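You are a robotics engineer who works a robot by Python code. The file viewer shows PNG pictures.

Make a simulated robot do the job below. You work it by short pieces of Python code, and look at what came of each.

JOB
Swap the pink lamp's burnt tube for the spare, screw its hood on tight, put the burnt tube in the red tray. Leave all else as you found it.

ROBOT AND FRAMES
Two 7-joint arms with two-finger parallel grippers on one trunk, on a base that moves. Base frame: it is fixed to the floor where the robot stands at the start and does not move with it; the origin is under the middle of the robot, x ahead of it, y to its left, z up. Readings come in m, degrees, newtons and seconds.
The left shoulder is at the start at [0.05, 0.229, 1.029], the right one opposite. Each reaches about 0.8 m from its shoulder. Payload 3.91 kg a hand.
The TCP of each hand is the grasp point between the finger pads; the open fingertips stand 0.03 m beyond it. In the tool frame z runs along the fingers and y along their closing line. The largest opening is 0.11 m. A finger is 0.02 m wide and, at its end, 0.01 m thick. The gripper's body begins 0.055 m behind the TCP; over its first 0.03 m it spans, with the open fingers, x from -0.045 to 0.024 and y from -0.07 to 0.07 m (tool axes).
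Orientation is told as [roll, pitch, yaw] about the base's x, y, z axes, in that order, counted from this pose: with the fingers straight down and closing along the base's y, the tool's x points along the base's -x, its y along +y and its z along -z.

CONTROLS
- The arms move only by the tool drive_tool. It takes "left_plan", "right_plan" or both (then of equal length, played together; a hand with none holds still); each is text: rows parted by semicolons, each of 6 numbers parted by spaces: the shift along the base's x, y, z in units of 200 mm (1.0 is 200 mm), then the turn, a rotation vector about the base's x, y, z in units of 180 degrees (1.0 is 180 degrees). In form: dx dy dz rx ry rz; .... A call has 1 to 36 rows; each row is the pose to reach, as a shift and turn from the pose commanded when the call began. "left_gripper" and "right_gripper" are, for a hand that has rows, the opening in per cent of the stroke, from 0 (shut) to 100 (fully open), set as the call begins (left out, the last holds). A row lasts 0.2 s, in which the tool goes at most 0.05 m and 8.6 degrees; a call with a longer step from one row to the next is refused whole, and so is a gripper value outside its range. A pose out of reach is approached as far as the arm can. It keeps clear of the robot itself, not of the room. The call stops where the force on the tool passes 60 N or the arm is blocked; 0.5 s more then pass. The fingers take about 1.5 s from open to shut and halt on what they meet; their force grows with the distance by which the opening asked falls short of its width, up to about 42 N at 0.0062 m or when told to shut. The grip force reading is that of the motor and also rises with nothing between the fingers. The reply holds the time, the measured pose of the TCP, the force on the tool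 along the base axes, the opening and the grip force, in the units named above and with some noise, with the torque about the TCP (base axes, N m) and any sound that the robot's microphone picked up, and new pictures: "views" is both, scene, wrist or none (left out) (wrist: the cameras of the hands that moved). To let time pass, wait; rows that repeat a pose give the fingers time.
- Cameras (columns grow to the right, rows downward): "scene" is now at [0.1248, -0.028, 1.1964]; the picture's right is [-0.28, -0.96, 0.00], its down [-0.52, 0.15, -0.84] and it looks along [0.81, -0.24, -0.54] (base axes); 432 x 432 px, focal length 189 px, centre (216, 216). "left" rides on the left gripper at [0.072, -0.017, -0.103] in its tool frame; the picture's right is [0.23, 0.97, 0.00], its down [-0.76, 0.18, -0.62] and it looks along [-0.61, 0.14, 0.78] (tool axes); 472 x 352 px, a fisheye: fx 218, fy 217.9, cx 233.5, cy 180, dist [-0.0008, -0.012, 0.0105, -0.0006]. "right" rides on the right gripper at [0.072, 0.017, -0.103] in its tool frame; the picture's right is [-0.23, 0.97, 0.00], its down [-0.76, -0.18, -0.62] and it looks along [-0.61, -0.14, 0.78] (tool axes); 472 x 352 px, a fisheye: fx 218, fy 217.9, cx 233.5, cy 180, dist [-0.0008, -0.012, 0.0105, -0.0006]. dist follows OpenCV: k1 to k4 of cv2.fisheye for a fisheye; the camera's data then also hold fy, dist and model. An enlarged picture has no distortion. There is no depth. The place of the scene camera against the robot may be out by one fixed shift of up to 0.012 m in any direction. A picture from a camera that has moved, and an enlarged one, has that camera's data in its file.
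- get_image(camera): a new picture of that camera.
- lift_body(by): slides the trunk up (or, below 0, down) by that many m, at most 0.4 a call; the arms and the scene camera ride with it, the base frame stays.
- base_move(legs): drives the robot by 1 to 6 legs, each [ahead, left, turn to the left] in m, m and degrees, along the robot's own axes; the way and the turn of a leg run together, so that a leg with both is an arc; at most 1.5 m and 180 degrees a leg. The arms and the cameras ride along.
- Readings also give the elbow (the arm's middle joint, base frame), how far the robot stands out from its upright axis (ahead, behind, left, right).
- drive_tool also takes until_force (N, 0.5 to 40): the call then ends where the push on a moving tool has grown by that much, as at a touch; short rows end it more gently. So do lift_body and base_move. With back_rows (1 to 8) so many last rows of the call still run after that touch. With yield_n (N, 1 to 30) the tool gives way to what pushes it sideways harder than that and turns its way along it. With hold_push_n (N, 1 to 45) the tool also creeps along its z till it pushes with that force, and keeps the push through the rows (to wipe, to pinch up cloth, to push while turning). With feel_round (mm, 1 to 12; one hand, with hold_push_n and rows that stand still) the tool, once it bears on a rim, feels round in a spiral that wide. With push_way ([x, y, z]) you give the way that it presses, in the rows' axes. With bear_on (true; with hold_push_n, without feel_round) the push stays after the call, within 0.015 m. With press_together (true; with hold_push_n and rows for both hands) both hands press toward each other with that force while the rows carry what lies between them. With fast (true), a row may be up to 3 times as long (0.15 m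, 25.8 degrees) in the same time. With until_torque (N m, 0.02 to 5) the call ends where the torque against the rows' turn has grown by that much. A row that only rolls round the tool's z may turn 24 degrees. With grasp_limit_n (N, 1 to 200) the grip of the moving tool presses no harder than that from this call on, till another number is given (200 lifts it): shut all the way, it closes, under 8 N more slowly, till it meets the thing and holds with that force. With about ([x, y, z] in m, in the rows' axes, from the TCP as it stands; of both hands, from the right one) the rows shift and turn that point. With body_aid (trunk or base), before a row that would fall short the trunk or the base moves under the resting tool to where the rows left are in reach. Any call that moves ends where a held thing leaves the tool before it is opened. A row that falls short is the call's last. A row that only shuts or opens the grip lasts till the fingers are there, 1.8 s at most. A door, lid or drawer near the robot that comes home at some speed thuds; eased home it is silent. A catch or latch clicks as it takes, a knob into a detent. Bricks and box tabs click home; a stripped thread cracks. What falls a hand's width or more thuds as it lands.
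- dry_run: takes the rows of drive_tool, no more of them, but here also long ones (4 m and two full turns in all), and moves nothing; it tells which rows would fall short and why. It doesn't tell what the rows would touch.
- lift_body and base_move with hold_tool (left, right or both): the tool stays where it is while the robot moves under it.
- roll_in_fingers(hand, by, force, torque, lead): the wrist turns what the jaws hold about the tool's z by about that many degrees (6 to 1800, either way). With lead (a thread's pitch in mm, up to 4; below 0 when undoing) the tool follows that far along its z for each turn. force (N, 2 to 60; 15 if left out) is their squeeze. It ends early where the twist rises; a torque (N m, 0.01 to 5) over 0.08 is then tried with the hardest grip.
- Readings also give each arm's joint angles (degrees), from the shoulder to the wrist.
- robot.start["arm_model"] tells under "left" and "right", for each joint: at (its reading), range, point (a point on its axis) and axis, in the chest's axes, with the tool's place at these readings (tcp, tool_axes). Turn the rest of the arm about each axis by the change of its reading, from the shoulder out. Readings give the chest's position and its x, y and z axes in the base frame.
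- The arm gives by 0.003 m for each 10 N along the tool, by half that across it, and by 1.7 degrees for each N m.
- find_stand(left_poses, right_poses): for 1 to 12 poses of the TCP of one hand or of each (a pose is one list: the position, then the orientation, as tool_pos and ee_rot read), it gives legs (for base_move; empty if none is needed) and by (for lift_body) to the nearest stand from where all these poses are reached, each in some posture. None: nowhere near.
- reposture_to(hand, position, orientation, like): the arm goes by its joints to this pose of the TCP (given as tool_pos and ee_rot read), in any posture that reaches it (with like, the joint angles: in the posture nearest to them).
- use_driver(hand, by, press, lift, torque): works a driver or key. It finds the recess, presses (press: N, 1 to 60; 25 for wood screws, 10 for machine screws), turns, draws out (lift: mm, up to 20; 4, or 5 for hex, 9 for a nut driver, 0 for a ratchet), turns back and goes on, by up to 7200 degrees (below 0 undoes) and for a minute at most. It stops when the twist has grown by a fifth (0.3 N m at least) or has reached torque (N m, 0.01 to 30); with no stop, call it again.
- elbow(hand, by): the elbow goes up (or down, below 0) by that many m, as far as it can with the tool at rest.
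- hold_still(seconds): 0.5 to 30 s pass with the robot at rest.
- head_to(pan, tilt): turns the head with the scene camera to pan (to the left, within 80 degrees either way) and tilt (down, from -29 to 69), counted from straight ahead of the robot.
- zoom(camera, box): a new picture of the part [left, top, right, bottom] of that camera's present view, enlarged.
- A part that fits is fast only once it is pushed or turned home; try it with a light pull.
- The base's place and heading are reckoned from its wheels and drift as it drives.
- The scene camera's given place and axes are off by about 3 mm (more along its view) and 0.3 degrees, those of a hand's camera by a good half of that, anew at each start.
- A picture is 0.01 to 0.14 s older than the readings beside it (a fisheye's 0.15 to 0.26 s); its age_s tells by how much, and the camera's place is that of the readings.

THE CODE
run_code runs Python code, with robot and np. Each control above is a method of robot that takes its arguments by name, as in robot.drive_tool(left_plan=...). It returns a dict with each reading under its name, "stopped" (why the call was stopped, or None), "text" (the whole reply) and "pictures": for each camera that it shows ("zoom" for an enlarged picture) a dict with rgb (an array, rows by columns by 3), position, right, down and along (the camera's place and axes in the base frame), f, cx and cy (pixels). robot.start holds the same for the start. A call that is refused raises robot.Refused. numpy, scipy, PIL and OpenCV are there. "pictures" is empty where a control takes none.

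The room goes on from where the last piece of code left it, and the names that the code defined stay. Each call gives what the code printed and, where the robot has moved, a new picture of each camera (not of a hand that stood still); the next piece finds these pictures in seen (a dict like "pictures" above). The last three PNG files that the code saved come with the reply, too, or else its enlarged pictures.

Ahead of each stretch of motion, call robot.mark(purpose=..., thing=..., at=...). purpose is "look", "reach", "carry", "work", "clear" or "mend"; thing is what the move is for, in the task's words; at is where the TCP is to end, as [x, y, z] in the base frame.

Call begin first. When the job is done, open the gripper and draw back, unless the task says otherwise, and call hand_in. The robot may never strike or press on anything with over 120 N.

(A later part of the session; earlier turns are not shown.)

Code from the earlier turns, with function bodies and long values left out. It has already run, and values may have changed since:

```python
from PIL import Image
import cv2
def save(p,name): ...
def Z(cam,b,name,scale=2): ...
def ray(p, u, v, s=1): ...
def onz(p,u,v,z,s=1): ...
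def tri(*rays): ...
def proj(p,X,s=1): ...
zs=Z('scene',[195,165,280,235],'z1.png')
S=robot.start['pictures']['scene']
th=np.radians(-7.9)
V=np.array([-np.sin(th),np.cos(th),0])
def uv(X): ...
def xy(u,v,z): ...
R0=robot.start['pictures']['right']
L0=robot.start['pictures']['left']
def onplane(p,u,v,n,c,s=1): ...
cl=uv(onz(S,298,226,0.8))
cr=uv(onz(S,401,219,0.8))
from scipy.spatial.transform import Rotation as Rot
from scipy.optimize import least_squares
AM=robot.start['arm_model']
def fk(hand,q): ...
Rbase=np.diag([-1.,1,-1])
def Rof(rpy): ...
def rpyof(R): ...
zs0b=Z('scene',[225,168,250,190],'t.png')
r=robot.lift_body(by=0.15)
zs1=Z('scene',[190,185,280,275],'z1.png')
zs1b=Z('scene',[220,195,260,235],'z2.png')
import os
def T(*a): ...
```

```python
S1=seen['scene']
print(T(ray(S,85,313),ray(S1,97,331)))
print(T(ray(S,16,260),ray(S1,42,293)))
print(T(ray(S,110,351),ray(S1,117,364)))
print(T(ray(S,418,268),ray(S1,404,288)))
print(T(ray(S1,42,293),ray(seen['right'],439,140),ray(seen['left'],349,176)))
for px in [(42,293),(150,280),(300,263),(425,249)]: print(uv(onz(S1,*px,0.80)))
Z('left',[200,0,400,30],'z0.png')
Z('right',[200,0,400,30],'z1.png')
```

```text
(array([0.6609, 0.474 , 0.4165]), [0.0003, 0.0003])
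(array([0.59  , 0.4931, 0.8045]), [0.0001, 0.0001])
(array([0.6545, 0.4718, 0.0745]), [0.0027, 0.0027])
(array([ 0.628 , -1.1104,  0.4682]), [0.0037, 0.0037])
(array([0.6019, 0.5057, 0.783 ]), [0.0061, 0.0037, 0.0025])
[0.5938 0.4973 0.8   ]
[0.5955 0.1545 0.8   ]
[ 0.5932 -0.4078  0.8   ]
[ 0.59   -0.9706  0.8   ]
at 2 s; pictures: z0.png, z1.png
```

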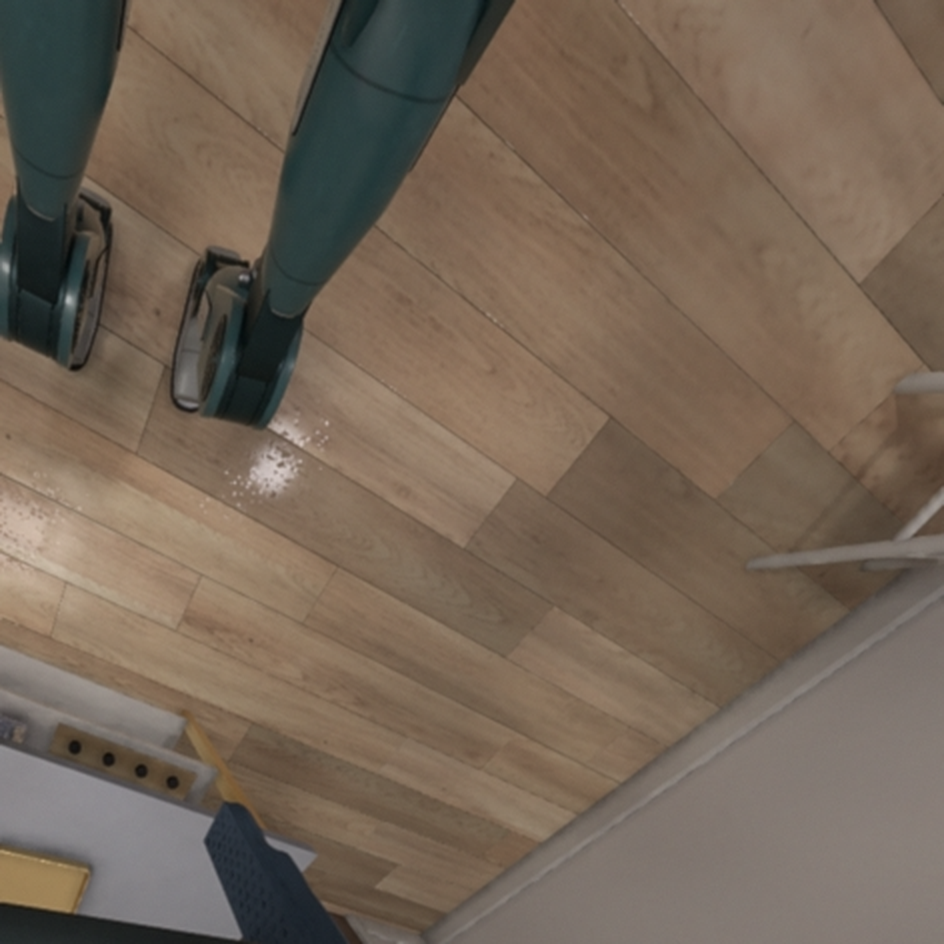

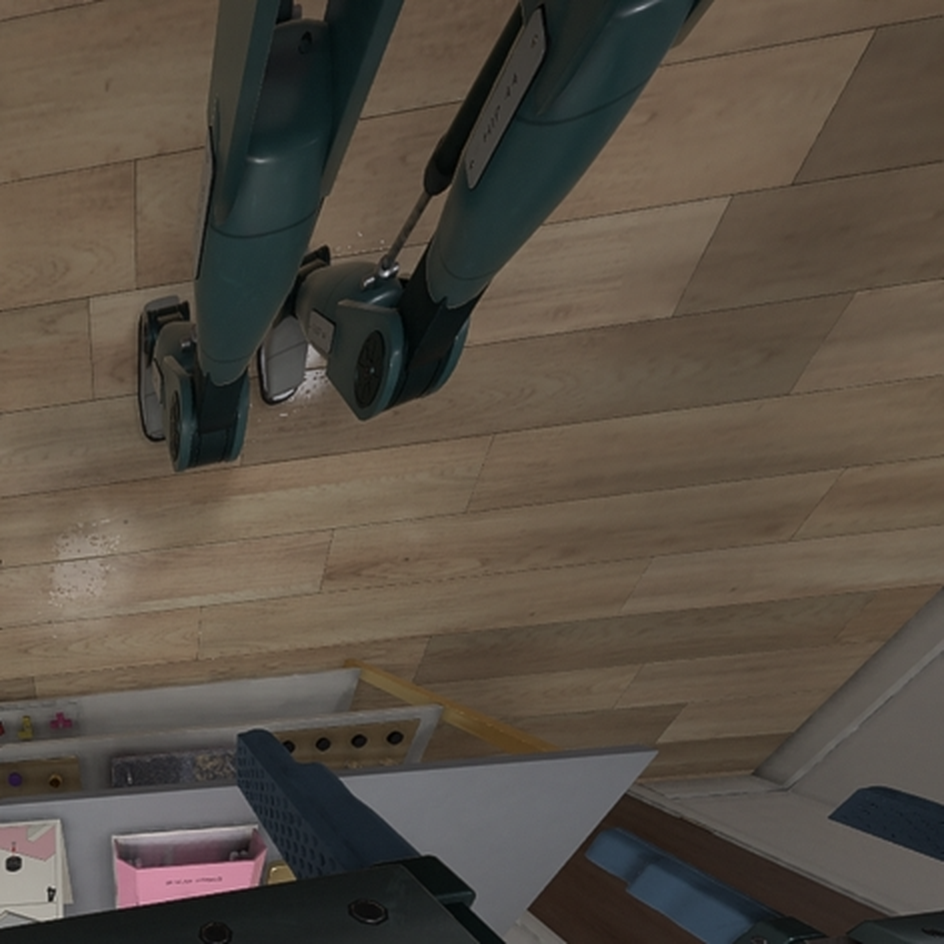

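```python
g=xy(0.37,-0.33,0)[:2]-np.array([-0.0023,-0.0037]); hd=np.radians(-22.9)
a=g@np.array([np.cos(hd),np.sin(hd)]); l=g@np.array([-np.sin(hd),np.cos(hd)])
print(a,l)
robot.mark(purpose='reach',thing="the pink lamp's hood nut",at=[0.841,-0.297,0.925])
r=robot.base_move(legs=[[0,0,-23.1],[round(a,3),round(l,3),0]]); print(r['text'])
robot.mark(purpose='look',thing="the pink lamp",at=list(r['left_tool_pos']))
r=robot.head_to(pan=40,tilt=48); print(r['text'])
```

```text
0.4434818084280695 -0.21868910490154428
time: 11.0
left_tool_pos: [0.6944, -0.5566, 1.1903]
left_ee_rot: [0.0, 0.0, -23.9]
left_ft_force: [0.5, -0.5, -0.1]
left_ft_torque: [0.0, 0.0, 0.0]
left_opening: 0.1098
left_grip_force: 0.2
left_joint angles: [102.2, 4.1, -67.8, 75.1, 96.7, -115.1, 74.9]
left_elbow: [0.7154, -0.2859, 1.2512]
right_tool_pos: [0.43, -0.8195, 1.2511]
right_ee_rot: [0.0, 0.0, -23.8]
right_ft_force: [0.3, -0.3, -0.1]
right_ft_torque: [0.0, -0.02, 0.02]
right_opening: 0.1099
right_grip_force: 0.1
right_joint angles: [1.2, 115.9, 33.1, 107.3, -52.6, 110.9, -148.0]
right_elbow: [0.1552, -0.8407, 1.3228]
trunk travel left (down, up): [-0.398, 0.105]
robot x, y, heading: [0.3015, -0.3536, -23.9]
stands out: [0.487, 0.295, 0.3, 0.575]
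chest position: [0.3022, -0.3564, 1.1784]
chest axes: [[0.9143, -0.405, 0.0], [0.405, 0.9143, 0.0], [0.0, 0.0, 1.0]]
head pan, tilt: [-16.3, 32.5]
stops so far: 1
stopped in leg 2: the robot was blocked (the scanner: something stands in the base's way); the commanded pose is now the measured one
time: 12.7
left_tool_pos: [0.6944, -0.5566, 1.1903]
left_ee_rot: [0.0, 0.0, -23.9]
left_ft_force: [-0.3, 0.6, 0.2]
left_ft_torque: [-0.02, 0.0, 0.0]
left_opening: 0.1098
left_grip_force: 0.1
left_joint angles: [102.2, 4.1, -67.8, 75.1, 96.7, -115.1, 74.9]
left_elbow: [0.7154, -0.2859, 1.2512]
right_tool_pos: [0.4299, -0.8195, 1.2511]
right_ee_rot: [0.0, 0.0, -23.8]
right_ft_force: [-0.3, -0.5, 0.1]
right_ft_torque: [0.0, 0.01, -0.02]
right_opening: 0.1099
right_grip_force: 0.2
right_joint angles: [1.2, 115.9, 33.1, 107.3, -52.6, 110.9, -148.0]
right_elbow: [0.1552, -0.8407, 1.3228]
trunk travel left (down, up): [-0.398, 0.105]
robot x, y, heading: [0.3015, -0.3536, -23.9]
stands out: [0.487, 0.295, 0.3, 0.575]
chest position: [0.3022, -0.3564, 1.1784]
chest axes: [[0.9143, -0.405, 0.0], [0.405, 0.9143, 0.0], [0.0, 0.0, 1.0]]
head pan, tilt: [40.0, 47.9]
stops so far: 1
at 13 s; pictures: scene, right, left
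```

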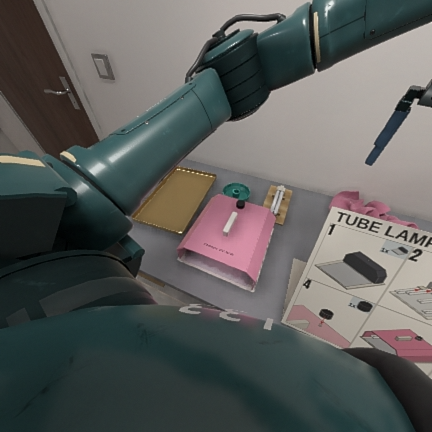

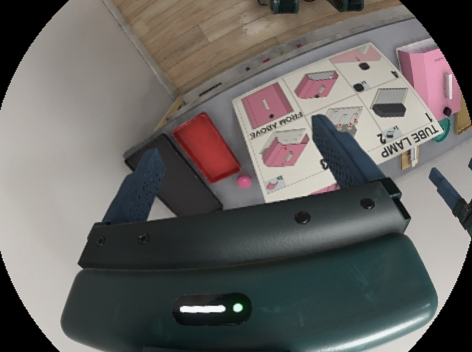

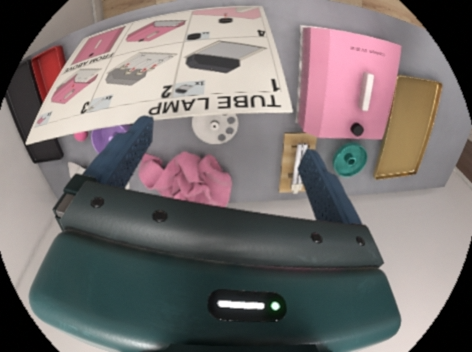

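```python
S2=seen['scene'];L2=seen['left'];R2=seen['right']
zs2=Z('scene',[170,175,295,300],'z0.png')
zl2=Z('left',[285,15,410,150],'z1.png')
zs2b=Z('scene',[220,172,295,247],'z2.png')
print(S2['position'],L2['position'])
```

```text
[ 0.4108 -0.344   1.3203] [ 0.6212 -0.5427  1.2952]
at 13 s; pictures: z0.png, z1.png, z2.png
```

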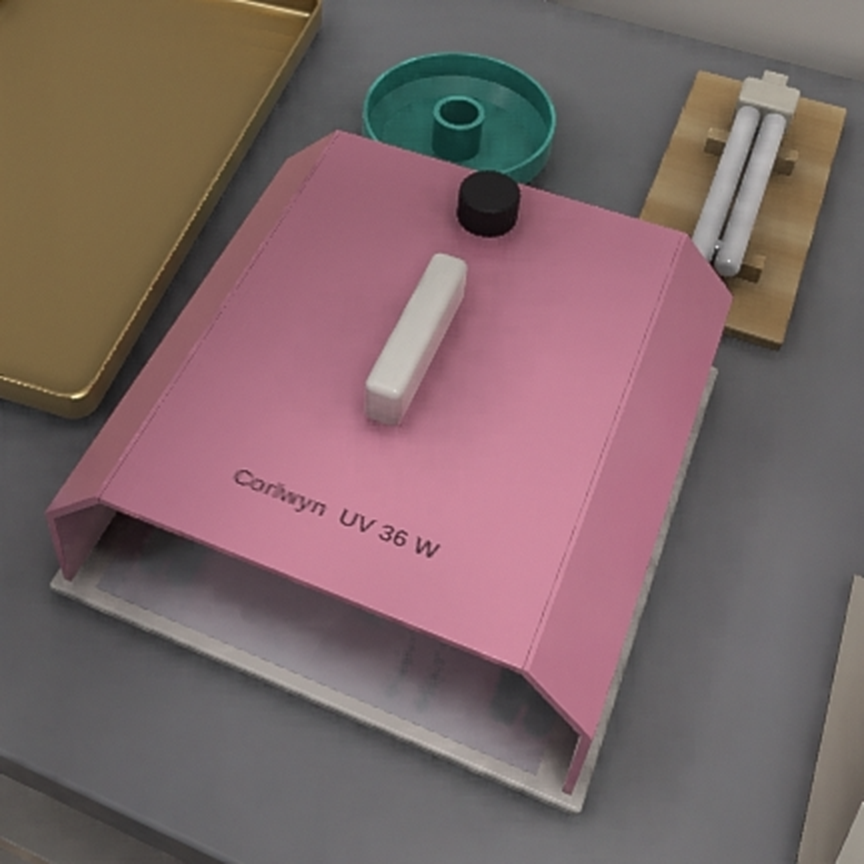

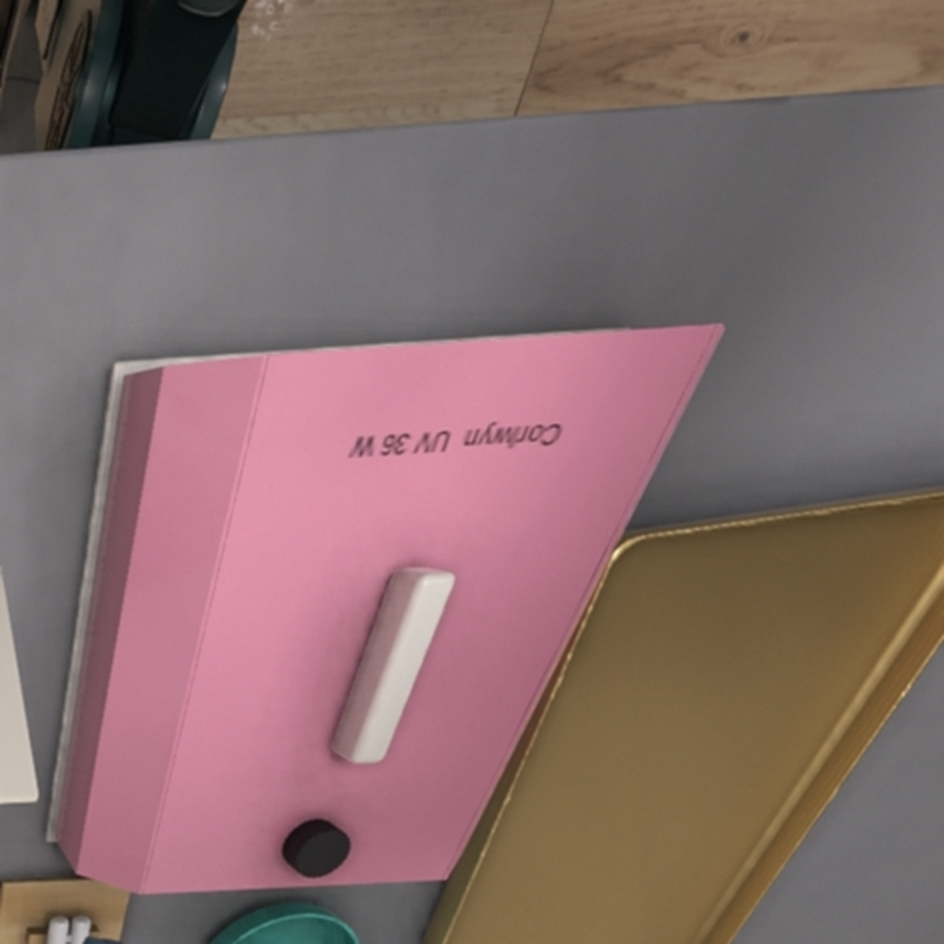

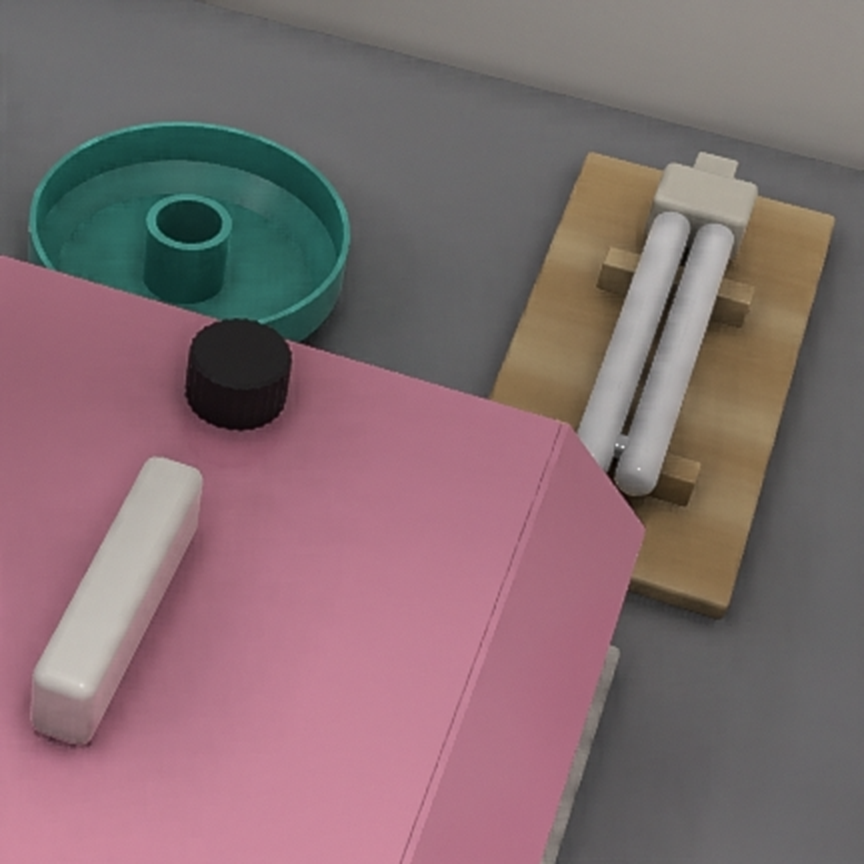

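```python
for n,a,b in [('bFR',(580,809),(114,363)),('bBR',(718,370),(48,838)),('tFR',(530,672),(264,354)),('tFL',(99,498),(724,323)),('tBR',(688,234),(140,893)),('tBL',(335,130),(447,879)),('nut',(489,191),(322,847)),('hF',(384,388),(435,573)),('hB',(452,258),(367,760)),('sFR',(591,736),(162,367)),('sBR',(732,296),(77,874))]:
    print(n,T(ray(zs2,*a,2),ray(zl2,*b,2)))
zl2b=Z('left',[270,110,380,200],'z0.png')
zr2=Z('right',[385,30,472,170],'z1.png')
zr2b=Z('right',[160,95,270,200],'z2.png')
```

```text
bFR (array([ 0.6693, -0.3036,  0.7969]), [0.0038, 0.0038])
bBR (array([ 0.9093, -0.3037,  0.7998]), [0.0029, 0.0029])
tFR (array([ 0.673 , -0.2703,  0.8835]), [0.003, 0.003])
tFL (array([ 0.6725, -0.0944,  0.8852]), [0.0028, 0.0028])
tBR (array([ 0.9086, -0.2702,  0.885 ]), [0.0026, 0.0026])
tBL (array([ 0.9097, -0.0911,  0.8832]), [0.0031, 0.0031])
nut (array([ 0.8784, -0.1824,  0.902 ]), [0.0048, 0.0048])
hF (array([ 0.75  , -0.1826,  0.9074]), [0.0046, 0.0046])
hB (array([ 0.8293, -0.1814,  0.9066]), [0.0031, 0.0031])
sFR (array([ 0.6742, -0.2981,  0.8508]), [0.0039, 0.0039])
sBR (array([ 0.9108, -0.298 ,  0.8522]), [0.0027, 0.0027])
at 13 s; pictures: z0.png, z1.png, z2.png
```

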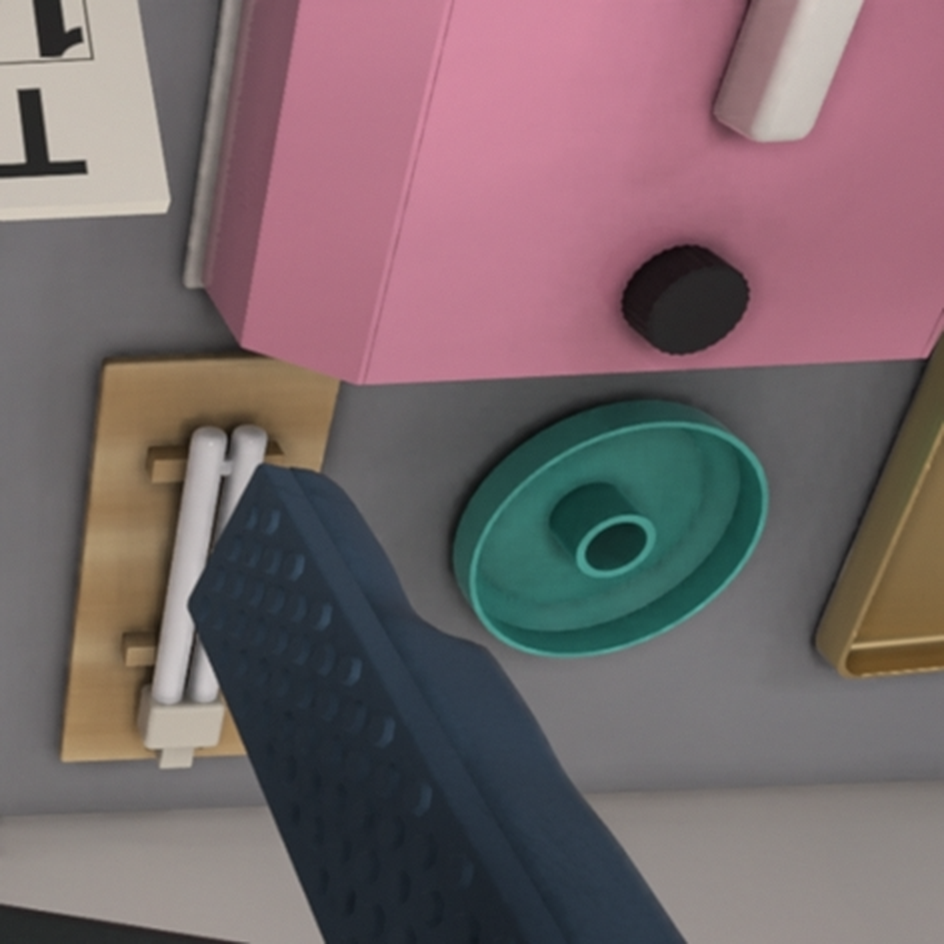

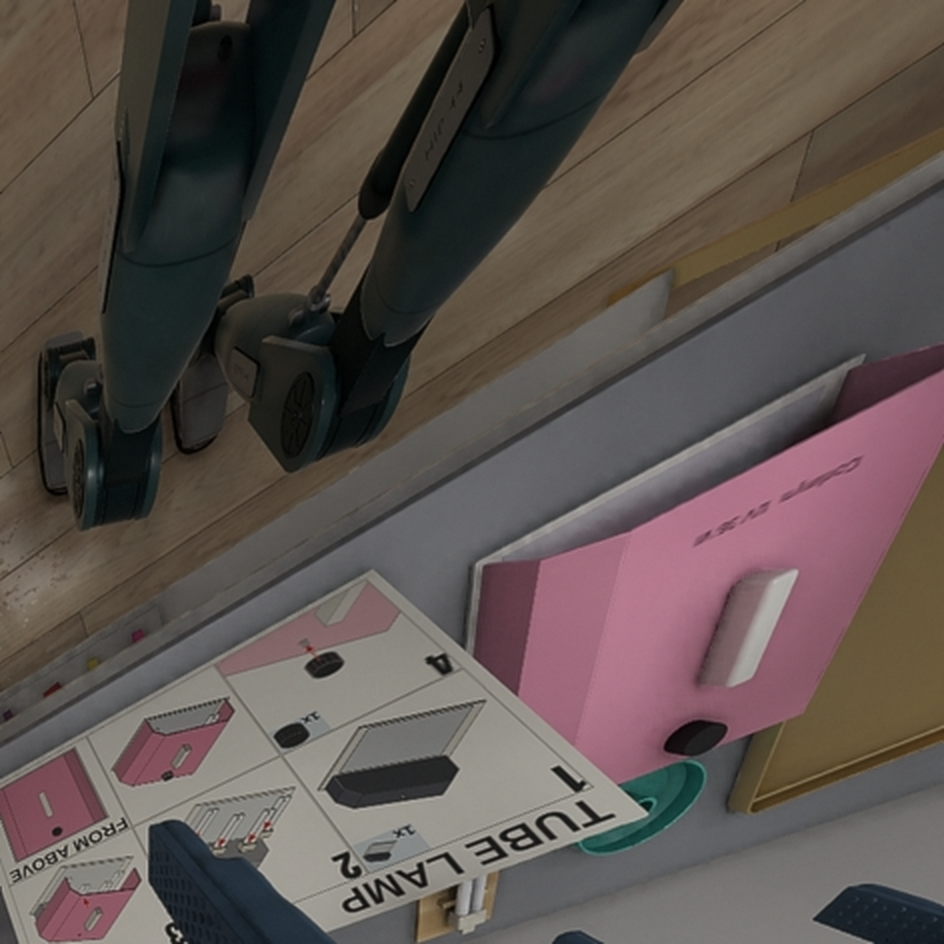

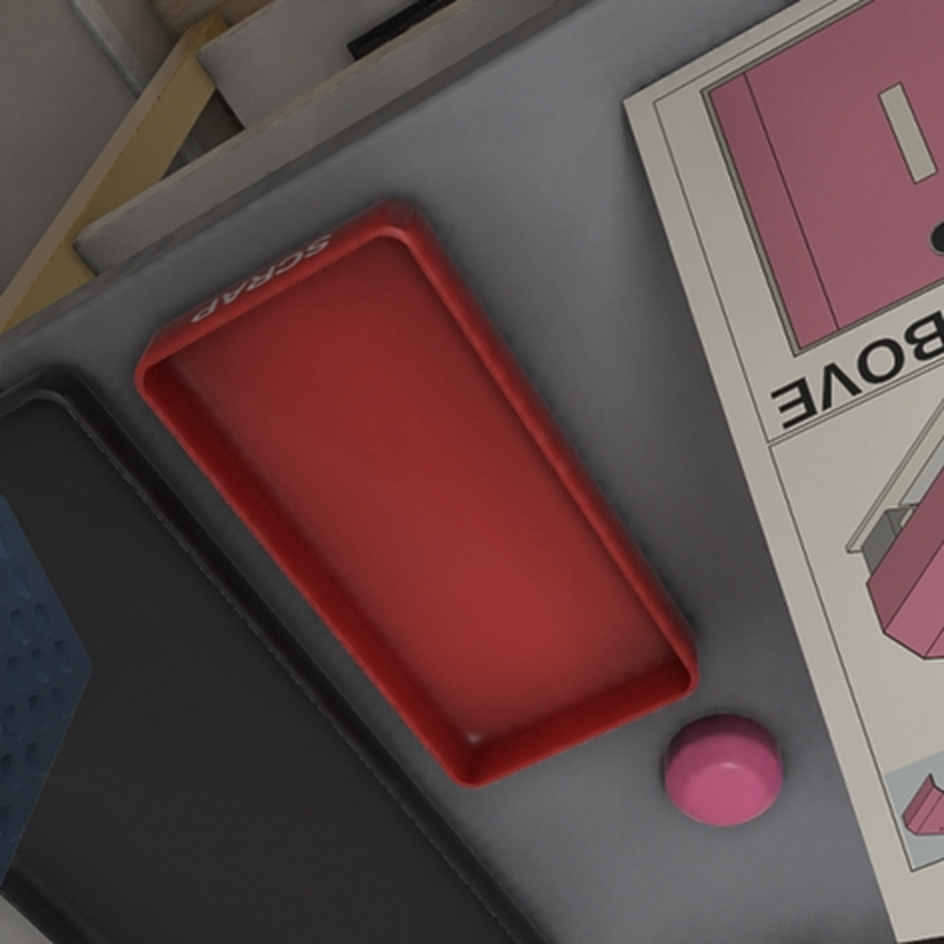

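```python
for n,a,b in [('bFR',(473,563),(114,363)),('tFR',(627,533),(264,354)),('tBL',(806,711),(447,879)),('sFR',(541,561),(162,367)),('bFL',(865,354),(631,328))]:
    print(n,T(ray(zr2,*a,2),ray(zl2,*b,2)))
print('cardTL',T(ray(zr2,646,818,2),ray(zl2b,169,205,2)))
print('hub',T(ray(zs2b,189,221,2),ray(zl2b,615,545,2)))
print('key',T(ray(zs2b,720,155,2),ray(zl2b,175,767,2)))
print('plug top',T(ray(zs2b,707,191,2),ray(zl2b,184,727,2)))
print('tip R',T(ray(zs2b,636,476,2),ray(zl2b,208,442,2)))
print('board FR',T(ray(zs2b,728,606,2),ray(zl2b,104,362,2)))
print('board BR',T(ray(zs2b,836,215,2),ray(zl2b,61,761,2)))
for px in [(403,226),(134,378),(468,790),(702,688)]: print('red',uv(onz(zr2b,*px,0.825,2)))
for px in [(132,218),(181,234),(216,175),(174,167)]: print('brass',uv(onz(S2,*px,0.815)))
for px in [(399,76),(441,83),(416,173),(375,179)]: print('brassL',uv(onz(L2,*px,0.815)))

last=r
cmd={h:(np.array(r[h+'_tool_pos']),Rof(r[h+'_ee_rot'])) for h in ('left','right')}
def Ruv(tilt=0,yaw=0,roll=0,spin=0):
    # tilt: fingers lean forward (+u); roll: about u; yaw: about z; spin: about the tool's own axis (seen from above, ccw)
    return (Rot.from_euler('z',np.degrees(th)+yaw,degrees=True)*Rot.from_euler('x',roll,degrees=True)*Rot.from_euler('y',-tilt,degrees=True)*Rot.from_euler('z',spin,degrees=True)).as_matrix()@Rbase
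def rowstr(h,poses):
    p0,R0_=cmd[h]
    return '; '.join(' '.join(f'{x:.5f}' for x in np.r_[(p-p0)/0.2,Rot.from_matrix(R@R0_.T).as_rotvec()/np.pi]) for p,R in poses)
def dry(h,poses): return robot.dry_run(**{h+'_plan':rowstr(h,poses)})['text']
print(dry('left',[(xy(.8,-.2,1.15),Ruv()),(xy(.878,-.182,.92),Ruv()),(xy(.878,-.182,.96),Ruv()),(xy(1.0,-.12,.96),Ruv()),(xy(1.0,-.12,.85),Ruv())]))
for t in (15,20,25,30): print(t,dry('left',[(xy(.8,-.2,1.15),Ruv()),(xy(.878,-.182,.96),Ruv()),(xy(1.1-0.018*np.sin(np.radians(t)),-.283,.84),Ruv(t))]))
```

```text
bFR (array([ 0.6654, -0.3073,  0.8053]), [0.003, 0.003])
tFR (array([ 0.6699, -0.2749,  0.8924]), [0.0026, 0.0026])
tBL (array([ 0.9002, -0.0993,  0.8917]), [0.0036, 0.0036])
sFR (array([ 0.6702, -0.3038,  0.8642]), [0.0032, 0.0032])
bFL (array([ 0.6653, -0.0695,  0.8075]), [0.003, 0.003])
cardTL (array([ 0.7761, -0.3887,  1.0659]), [0.0014, 0.0014])
hub (array([ 1.0219, -0.1222,  0.8183]), [0.0031, 0.0031])
key (array([ 1.1289, -0.2851,  0.8234]), [0.0024, 0.0024])
plug top (array([ 1.1034, -0.2849,  0.8257]), [0.0027, 0.0027])
tip R (array([ 0.9679, -0.2919,  0.8153]), [0.0025, 0.0025])
board FR (array([ 0.9412, -0.3305,  0.7986]), [0.0032, 0.0032])
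board BR (array([ 1.1453, -0.3306,  0.7986]), [0.0024, 0.0024])
red [ 0.6187 -0.8794  0.825 ]
red [ 0.6186 -0.9873  0.825 ]
red [ 0.8237 -0.9857  0.825 ]
red [ 0.8242 -0.8806  0.825 ]
brass [0.7396 0.1714 0.815 ]
brass [ 0.7498 -0.0252  0.815 ]
brass [1.0966 0.0024 0.815 ]
brass [1.0736 0.2086 0.815 ]
brassL [ 0.7507 -0.028   0.815 ]
brassL [0.7361 0.1595 0.815 ]
brassL [1.0725 0.1925 0.815 ]
brassL [ 1.0912 -0.0061  0.815 ]
every row is in reach
15 left hand would fall short: row 3 (row 3: the arm is stretched; short by 0.026 m and 1.0 degrees; no clear posture reaches the last pose from here; it does with the base 0.1 m ahead and 0.0 to the left; with body_aid the robot looks for a place from which the rows are in reach)
20 left hand would fall short: row 3 (row 3: the arm is stretched; short by 0.008 m and 1.0 degrees; the last pose is in reach with the trunk moved by -0.05 m; with body_aid the robot looks for a place from which the rows are in reach)
25 every row is in reach
30 every row is in reach
at 13 s; pictures: scene
```

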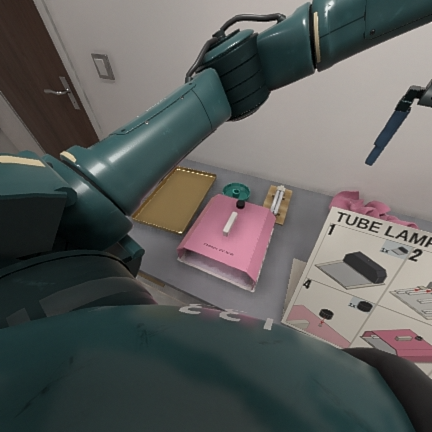

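```python
from scipy.spatial.transform import Slerp
def path(h,wps,step=0.035,ang=7.0,n=None,blend=0.04,start=None):
    # waypoints (p,R) -> evenly spaced rows with rounded corners and eased ends
    P=[(start or cmd[h])]+list(wps)
    d=[max(np.linalg.norm(P[i+1][0]-P[i][0])/step,np.degrees(Rot.from_matrix(P[i+1][1]@P[i][1].T).magnitude())/ang,1e-6) for i in range(len(P)-1)]
    s=np.r_[0,np.cumsum(d)]; pos=np.array([p for p,_ in P]); sl=Slerp(s,Rot.from_matrix([R for _,R in P]))
    lin=lambda t: np.array([np.interp(t,s,pos[:,k]) for k in range(3)])
    def at(t):
        for i in range(1,len(P)-1):
            b=min(blend/step,d[i-1]/2,d[i]/2)
            if abs(t-s[i])<b:
                x=(t-s[i]+b)/(2*b); return (1-x)**2*lin(s[i]-b)+2*x*(1-x)*pos[i]+x*x*lin(s[i]+b)
        return lin(t)
    N=n or int(np.ceil(s[-1]+1.0))
    w=np.ones(N)
    if N>2: w[0]=w[-1]=0.5
    ts=np.cumsum(w)/w.sum()*s[-1]
    return [(at(t),sl(min(t,s[-1])).as_matrix()) for t in ts]
def show(r,hs=('left','right')):
    for h in hs:
        print(h,'uv',uv(np.array(r[h+'_tool_pos'])),'rot',r[h+'_ee_rot'],'F',uv(np.array(r[h+'_ft_force'])).round(1),'T',uv(np.array(r[h+'_ft_torque'])).round(2),'open',r[h+'_opening'],'gf',r[h+'_grip_force'],'\n   q',r[h+'_joint angles'],'elbow',uv(np.array(r[h+'_elbow'])))
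    keys=('time','left_','right_','trunk travel','robot x','stands out','chest ','head pan','stops so far')
    print('t',r['time'],'chest z',r['chest position'][2],'stopped:',r['stopped'],[l for l in r['text'].split('\n') if not l.startswith(keys) or 'mean' in l])
def sync(r,h): cmd[h]=(np.array(r[h+'_tool_pos']),Rof(r[h+'_ee_rot']))
def go(left=None,right=None,**kw):
    global last
    a={}
    if left: a['left_plan']=rowstr('left',left)
    if right: a['right_plan']=rowstr('right',right)
    r=robot.drive_tool(**a,**kw); last=r
    hs=[h for h,p in (('left',left),('right',right)) if p]
    for h,p in (('left',left),('right',right)):
        if p:
            if r['stopped'] or 'commanded pose' in r['text'] or kw.get('hold_push_n') or kw.get('yield_n'): sync(r,h)
            else: cmd[h]=p[-1]
    show(r,hs); return r
pl=path('left',[(xy(.83,-.24,1.17),Ruv()),(xy(.876,-.184,1.0),Ruv())],blend=0.08)
print(len(pl),dry('left',pl))
robot.mark(purpose='reach',thing="the hood's nut",at=list(xy(.876,-.184,.92)))
r=go(left=pl,left_gripper=50,views='wrist')
L3=robot.get_image(camera='left')['pictures']['left']
zl3=Z('left',[150,10,340,190],'z0.png')
```

```text
13 every row is in reach
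left uv [ 0.8759 -0.1853  1.0011] rot [0.1, 0.1, -8.1] F [-0.   0.3 -0.6] T [-0.03 -0.03  0.01] open 0.0555 gf 0.1 
   q [98.6, 53.4, -99.1, 99.1, 94.8, -87.2, 61.0] elbow [0.7155 0.0665 1.2006]
t 15.7 chest z 1.1771 stopped: None ["left joints allow a turn about the tool's z of: [230.0, -110.0]"]
at 16 s; pictures: scene, left, z0.png
```

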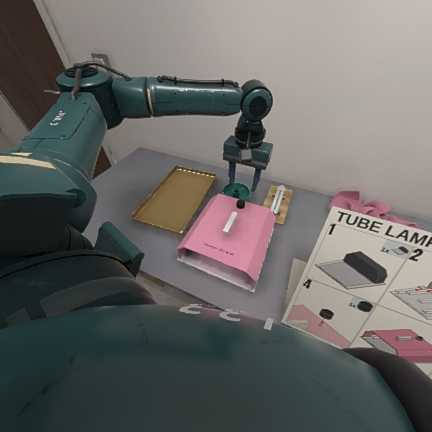

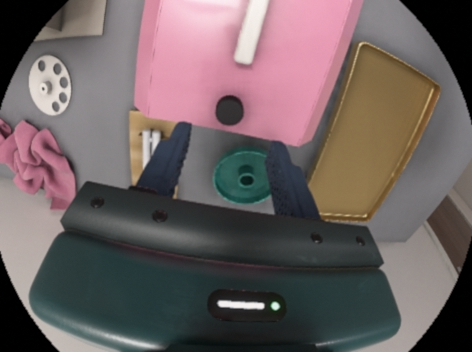

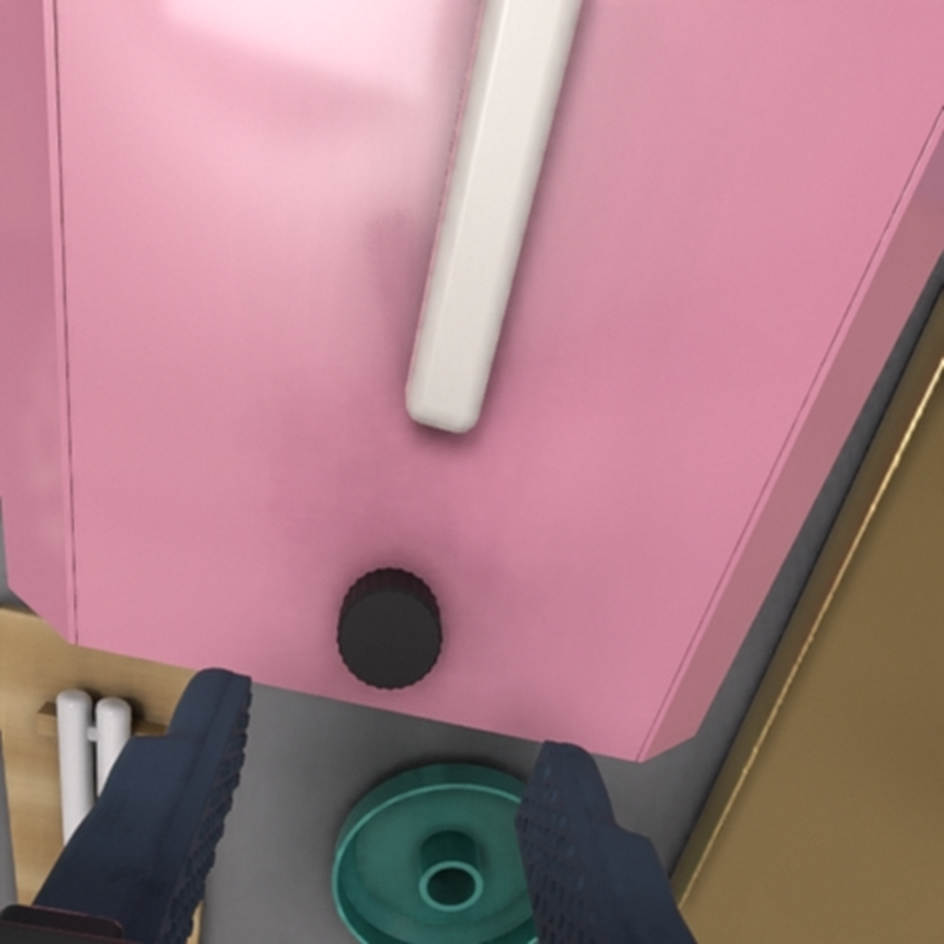

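```python
print('nut',T(ray(zl3,390,638,2),ray(zl2b,693,307,2)))
print('tBR',T(ray(zl3,71,643,2),ray(zl2b,358,384,2)))
print('tBL',T(ray(zl3,644,762,2),ray(zl2b,928,358,2)))
print('hub',T(ray(zl3,451,886,2),ray(zl2b,615,545,2)))
def overlay(p,pts,name,s=2,lines=()):
    im=np.array(Image.fromarray(p['rgb']).resize((p['rgb'].shape[1]*s,p['rgb'].shape[0]*s),Image.LANCZOS))
    for X in pts:
        u,v=proj(p,X,s); cv2.circle(im,(int(round(u)),int(round(v))),3,(255,255,0),-1)
    for L in lines:
        q=np.array([proj(p,X,s) for X in L]); cv2.polylines(im,[np.round(q*16).astype(np.int32)],False,(0,255,0),1,cv2.LINE_AA,4)
    Image.fromarray(im).save(name)
def tool(r,h): return np.array(r[h+'_tool_pos']),Rof(r[h+'_ee_rot'])
def tips(r,h):
    p,R=tool(r,h); o=r[h+'_opening']/2
    return [[p+R@np.array([x,sg*o,z]) for x,z in ((.01,0),(.01,.03),(-.01,.03),(-.01,0))] for sg in (1,-1)]
zl3b=Z('left',[160,85,310,200],'z0.png'); overlay(zl3b,[],'z0.png',lines=tips(r,'left'))
zs3=Z('scene',[212,160,272,220],'z1.png'); overlay(zs3,[],'z1.png',lines=tips(r,'left'))
```

```text
nut (array([ 0.8772, -0.1888,  0.9046]), [0.0006, 0.0006])
tBR (array([ 0.9041, -0.2752,  0.8912]), [0.0003, 0.0003])
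tBL (array([ 0.9026, -0.1029,  0.8931]), [0.0002, 0.0002])
hub (array([ 1.013 , -0.1316,  0.8276]), [0.0004, 0.0004])
at 16 s; pictures: z0.png, z1.png
```

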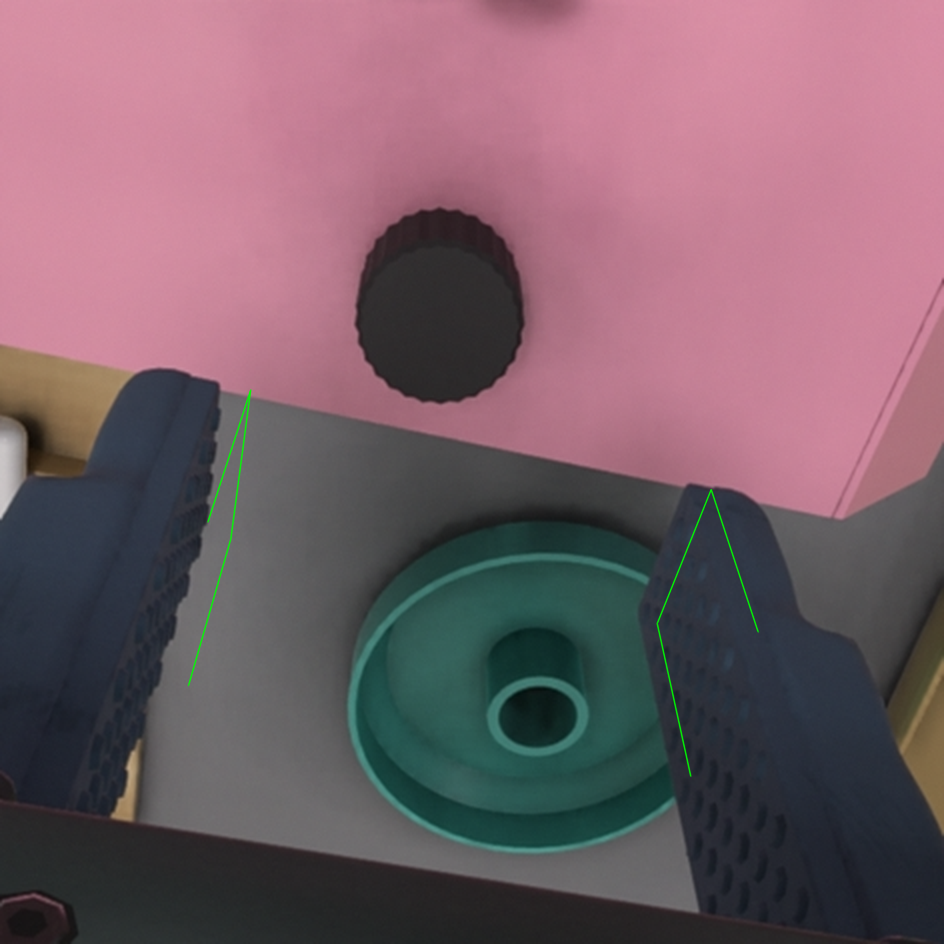

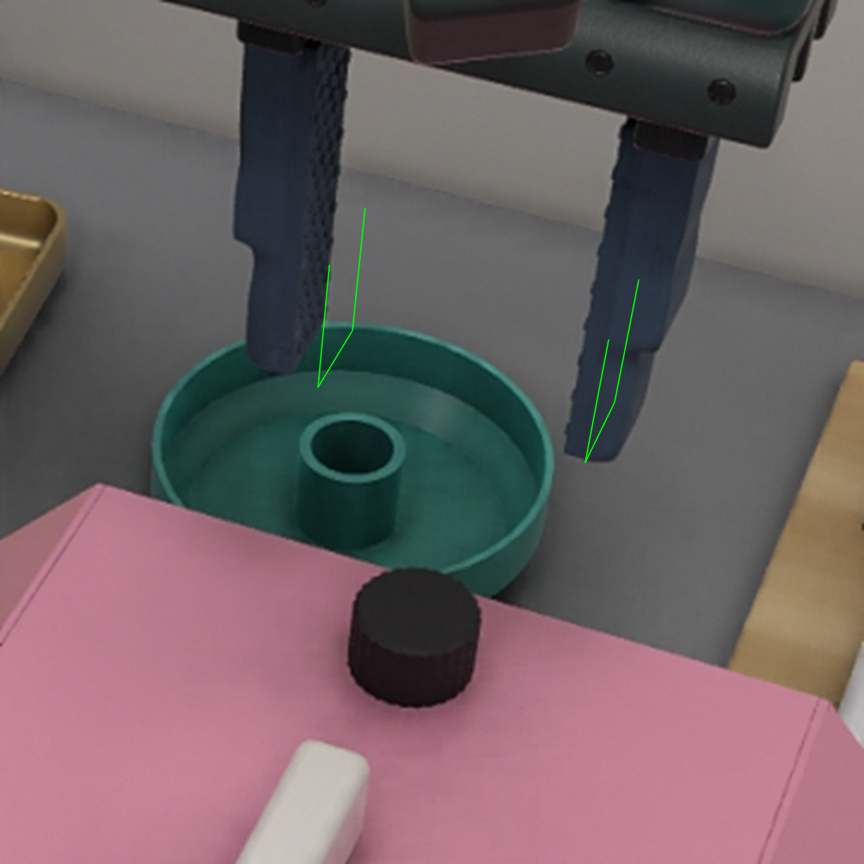

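```python
CAL={c:np.zeros(6) for c in ('scene','left','right')}
def cor(p,c,cal=None):
    x=(cal or CAL)[c]; M=np.array([p['right'],p['down'],p['along']]).T
    M2=M@Rot.from_rotvec(x[3:]).as_matrix(); q=dict(p)
    q['position']=np.array(p['position'])+M@x[:3]; q['right'],q['down'],q['along']=M2.T; return q
OBS=[];KN=[]
for n,a,b in [('bFR',(580,809),(114,363)),('bBR',(718,370),None),('tFR',(530,672),(264,354)),('tFL',(99,498),(724,323)),('tBR',(688,234),None),('tBL',(335,130),None),('sFR',(591,736),(162,367)),('sBR',(732,296),(77,874)),('bFL',(51,584),None)]:
    OBS.append((n,'scene',zs2,a))
    if b: OBS.append((n,'left',zl2,b))
for n,a in [('bFR',(473,563)),('tFR',(627,533)),('tBL',(806,711)),('sFR',(541,561)),('bFL',(865,354)),('card',(646,818))]: OBS.append((n,'right',zr2,a))
for n,a in [('card',(170,203)),('hub',(615,545)),('key',(175,767)),('wFR',(104,362)),('wBR',(61,761)),('nut',(693,307)),('tBR',(358,384)),('tBL',(928,358)),('bBR',(187,288)),('plug',(184,727))]: OBS.append((n,'left',zl2b,a))
for n,a in [('key',(720,155)),('wFR',(728,606)),('wBR',(836,215)),('plug',(707,191))]: OBS.append((n,'scene',zs2b,a))
for n,a in [('nut',(416,612)),('hub',(353,447)),('tBL',(98,484)),('tBR',(827,701))]: OBS.append((n,'scene',zs3,a))
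for n,a in [('nut',(440,324)),('hub',(537,716)),('tBL',(842,519))]: OBS.append((n,'left',zl3b,a))
OBS.append(('tBR','left',zl3,(71,643)))
tp=tips(r,'left')
KN+=[(tp[0][1],'left',zl3b,(688,484)),(tp[0][2],'left',zl3b,(638,612)),(tp[1][1],'left',zl3b,(220,382)),(tp[0][1],'scene',zs3,(297,375)),(tp[1][1],'scene',zs3,(565,454))]
def BA():
    names=sorted({o[0] for o in OBS}); cs=['scene','left','right']
    X0=[tri(*[ray(cor(p,c),*px,2) for m,c,p,px in OBS if m==n])[0] for n in names]
    sig={'scene':(0.007,np.radians(.3)),'left':(0.002,np.radians(.2)),'right':(0.002,np.radians(.2))}
    def res(x):
        cal={c:x[6*i:6*i+6] for i,c in enumerate(cs)}; P=dict(zip(names,x[18:].reshape(-1,3))); out=[]
        for X,c,p,px in [(P[n],c,p,px) for n,c,p,px in OBS]+KN:
            o,d=ray(cor(p,c,cal),*px,2); out+=list(np.cross(X-o,d)/(0.0002+0.001*np.linalg.norm(X-o)))
        for c in cs: out+=list(cal[c][:3]/sig[c][0])+list(cal[c][3:]/sig[c][1])
        return np.array(out)
    s=least_squares(res,np.r_[np.concatenate([CAL[c] for c in cs]),np.ravel(X0)],x_scale=0.001)
    for i,c in enumerate(cs): CAL[c]=s.x[6*i:6*i+6]; print(c,CAL[c][:3]*1000,np.degrees(CAL[c][3:]))
    print('rms',np.sqrt(np.mean(s.fun**2)),np.abs(s.fun).max())
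    P=dict(zip(names,s.x[18:].reshape(-1,3)))
    for n in names: print(n,uv(P[n]))
    return P
PT=BA()
c=cor(zl3b,'left'); z=PT['nut'][2]
print('dia',np.linalg.norm(onz(c,356,320,z,2)-onz(c,524,320,z,2)))
z=PT['hub'][2]; print('hub dia',np.linalg.norm(onz(c,487,716,z,2)-onz(c,588,716,z,2)),np.linalg.norm(onz(c,499,716,z,2)-onz(c,577,716,z,2)))
```

```text
scene [3.5168 0.6936 1.306 ] [-0.148   0.118  -0.1449]
left [3.0752 0.98   0.8358] [ 0.0636 -0.0677  0.067 ]
right [ 0.4963 -0.519   0.9113] [-0.2745 -0.1697  0.1581]
rms 0.48138881741809714 1.537602437906768
bBR [ 0.9083 -0.3056  0.8046]
bFL [ 0.6696 -0.0647  0.8026]
bFR [ 0.6689 -0.3056  0.8029]
card [ 0.78   -0.3857  1.062 ]
hub [ 1.0149 -0.1285  0.826 ]
key [ 1.1187 -0.2882  0.8322]
nut [ 0.8786 -0.1858  0.9047]
plug [ 1.0939 -0.2881  0.8344]
sBR [ 0.9061 -0.3004  0.8595]
sFR [ 0.6736 -0.3003  0.8584]
tBL [ 0.9049 -0.0984  0.8898]
tBR [ 0.9051 -0.2727  0.8902]
tFL [ 0.6727 -0.0992  0.8899]
tFR [ 0.6729 -0.2727  0.8893]
wBR [ 1.1343 -0.3328  0.8083]
wFR [ 0.9356 -0.3325  0.807 ]
dia 0.02768807064432831
hub dia 0.029209248547429494 0.022557682113774166
at 16 s; pictures: none, as the robot has not moved
```

```python
NUT=np.array([.8786,-.1856])
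r=go(left=path('left',[(xy(*NUT,.9228),Ruv())],step=0.025))
zl4=cor(Z('left',[160,85,310,200],'z0.png'),'left')
def circ(c,rad,n=40): return [c+rad*np.array([np.cos(a),np.sin(a),0]) for a in np.linspace(0,2*np.pi,n)]
p,R=tool(r,'left')
overlay(zl4,[],'z0.png',lines=tips(r,'left')+[circ(p+R[:,2]*(p[2]-.9047),.014)])
zs4=cor(Z('scene',[222,183,260,221],'z1.png'),'scene'); overlay(zs4,[],'z1.png',lines=tips(r,'left')+[circ(p+R[:,2]*(p[2]-.9047),.014)])
```

```text
left uv [ 0.8784 -0.1858  0.9219] rot [0.1, 0.1, -8.0] F [ 0.3 -0.4  0.3] T [-0.02 -0.01  0.03] open 0.0555 gf 0.1 
   q [89.8, 52.2, -101.4, 97.2, 88.4, -78.7, 61.1] elbow [0.7198 0.0618 1.1716]
t 17.1 chest z 1.1771 stopped: None ["left joints allow a turn about the tool's z of: [230.0, -110.0]"]
at 17 s; pictures: scene, left, z0.png, z1.png
```

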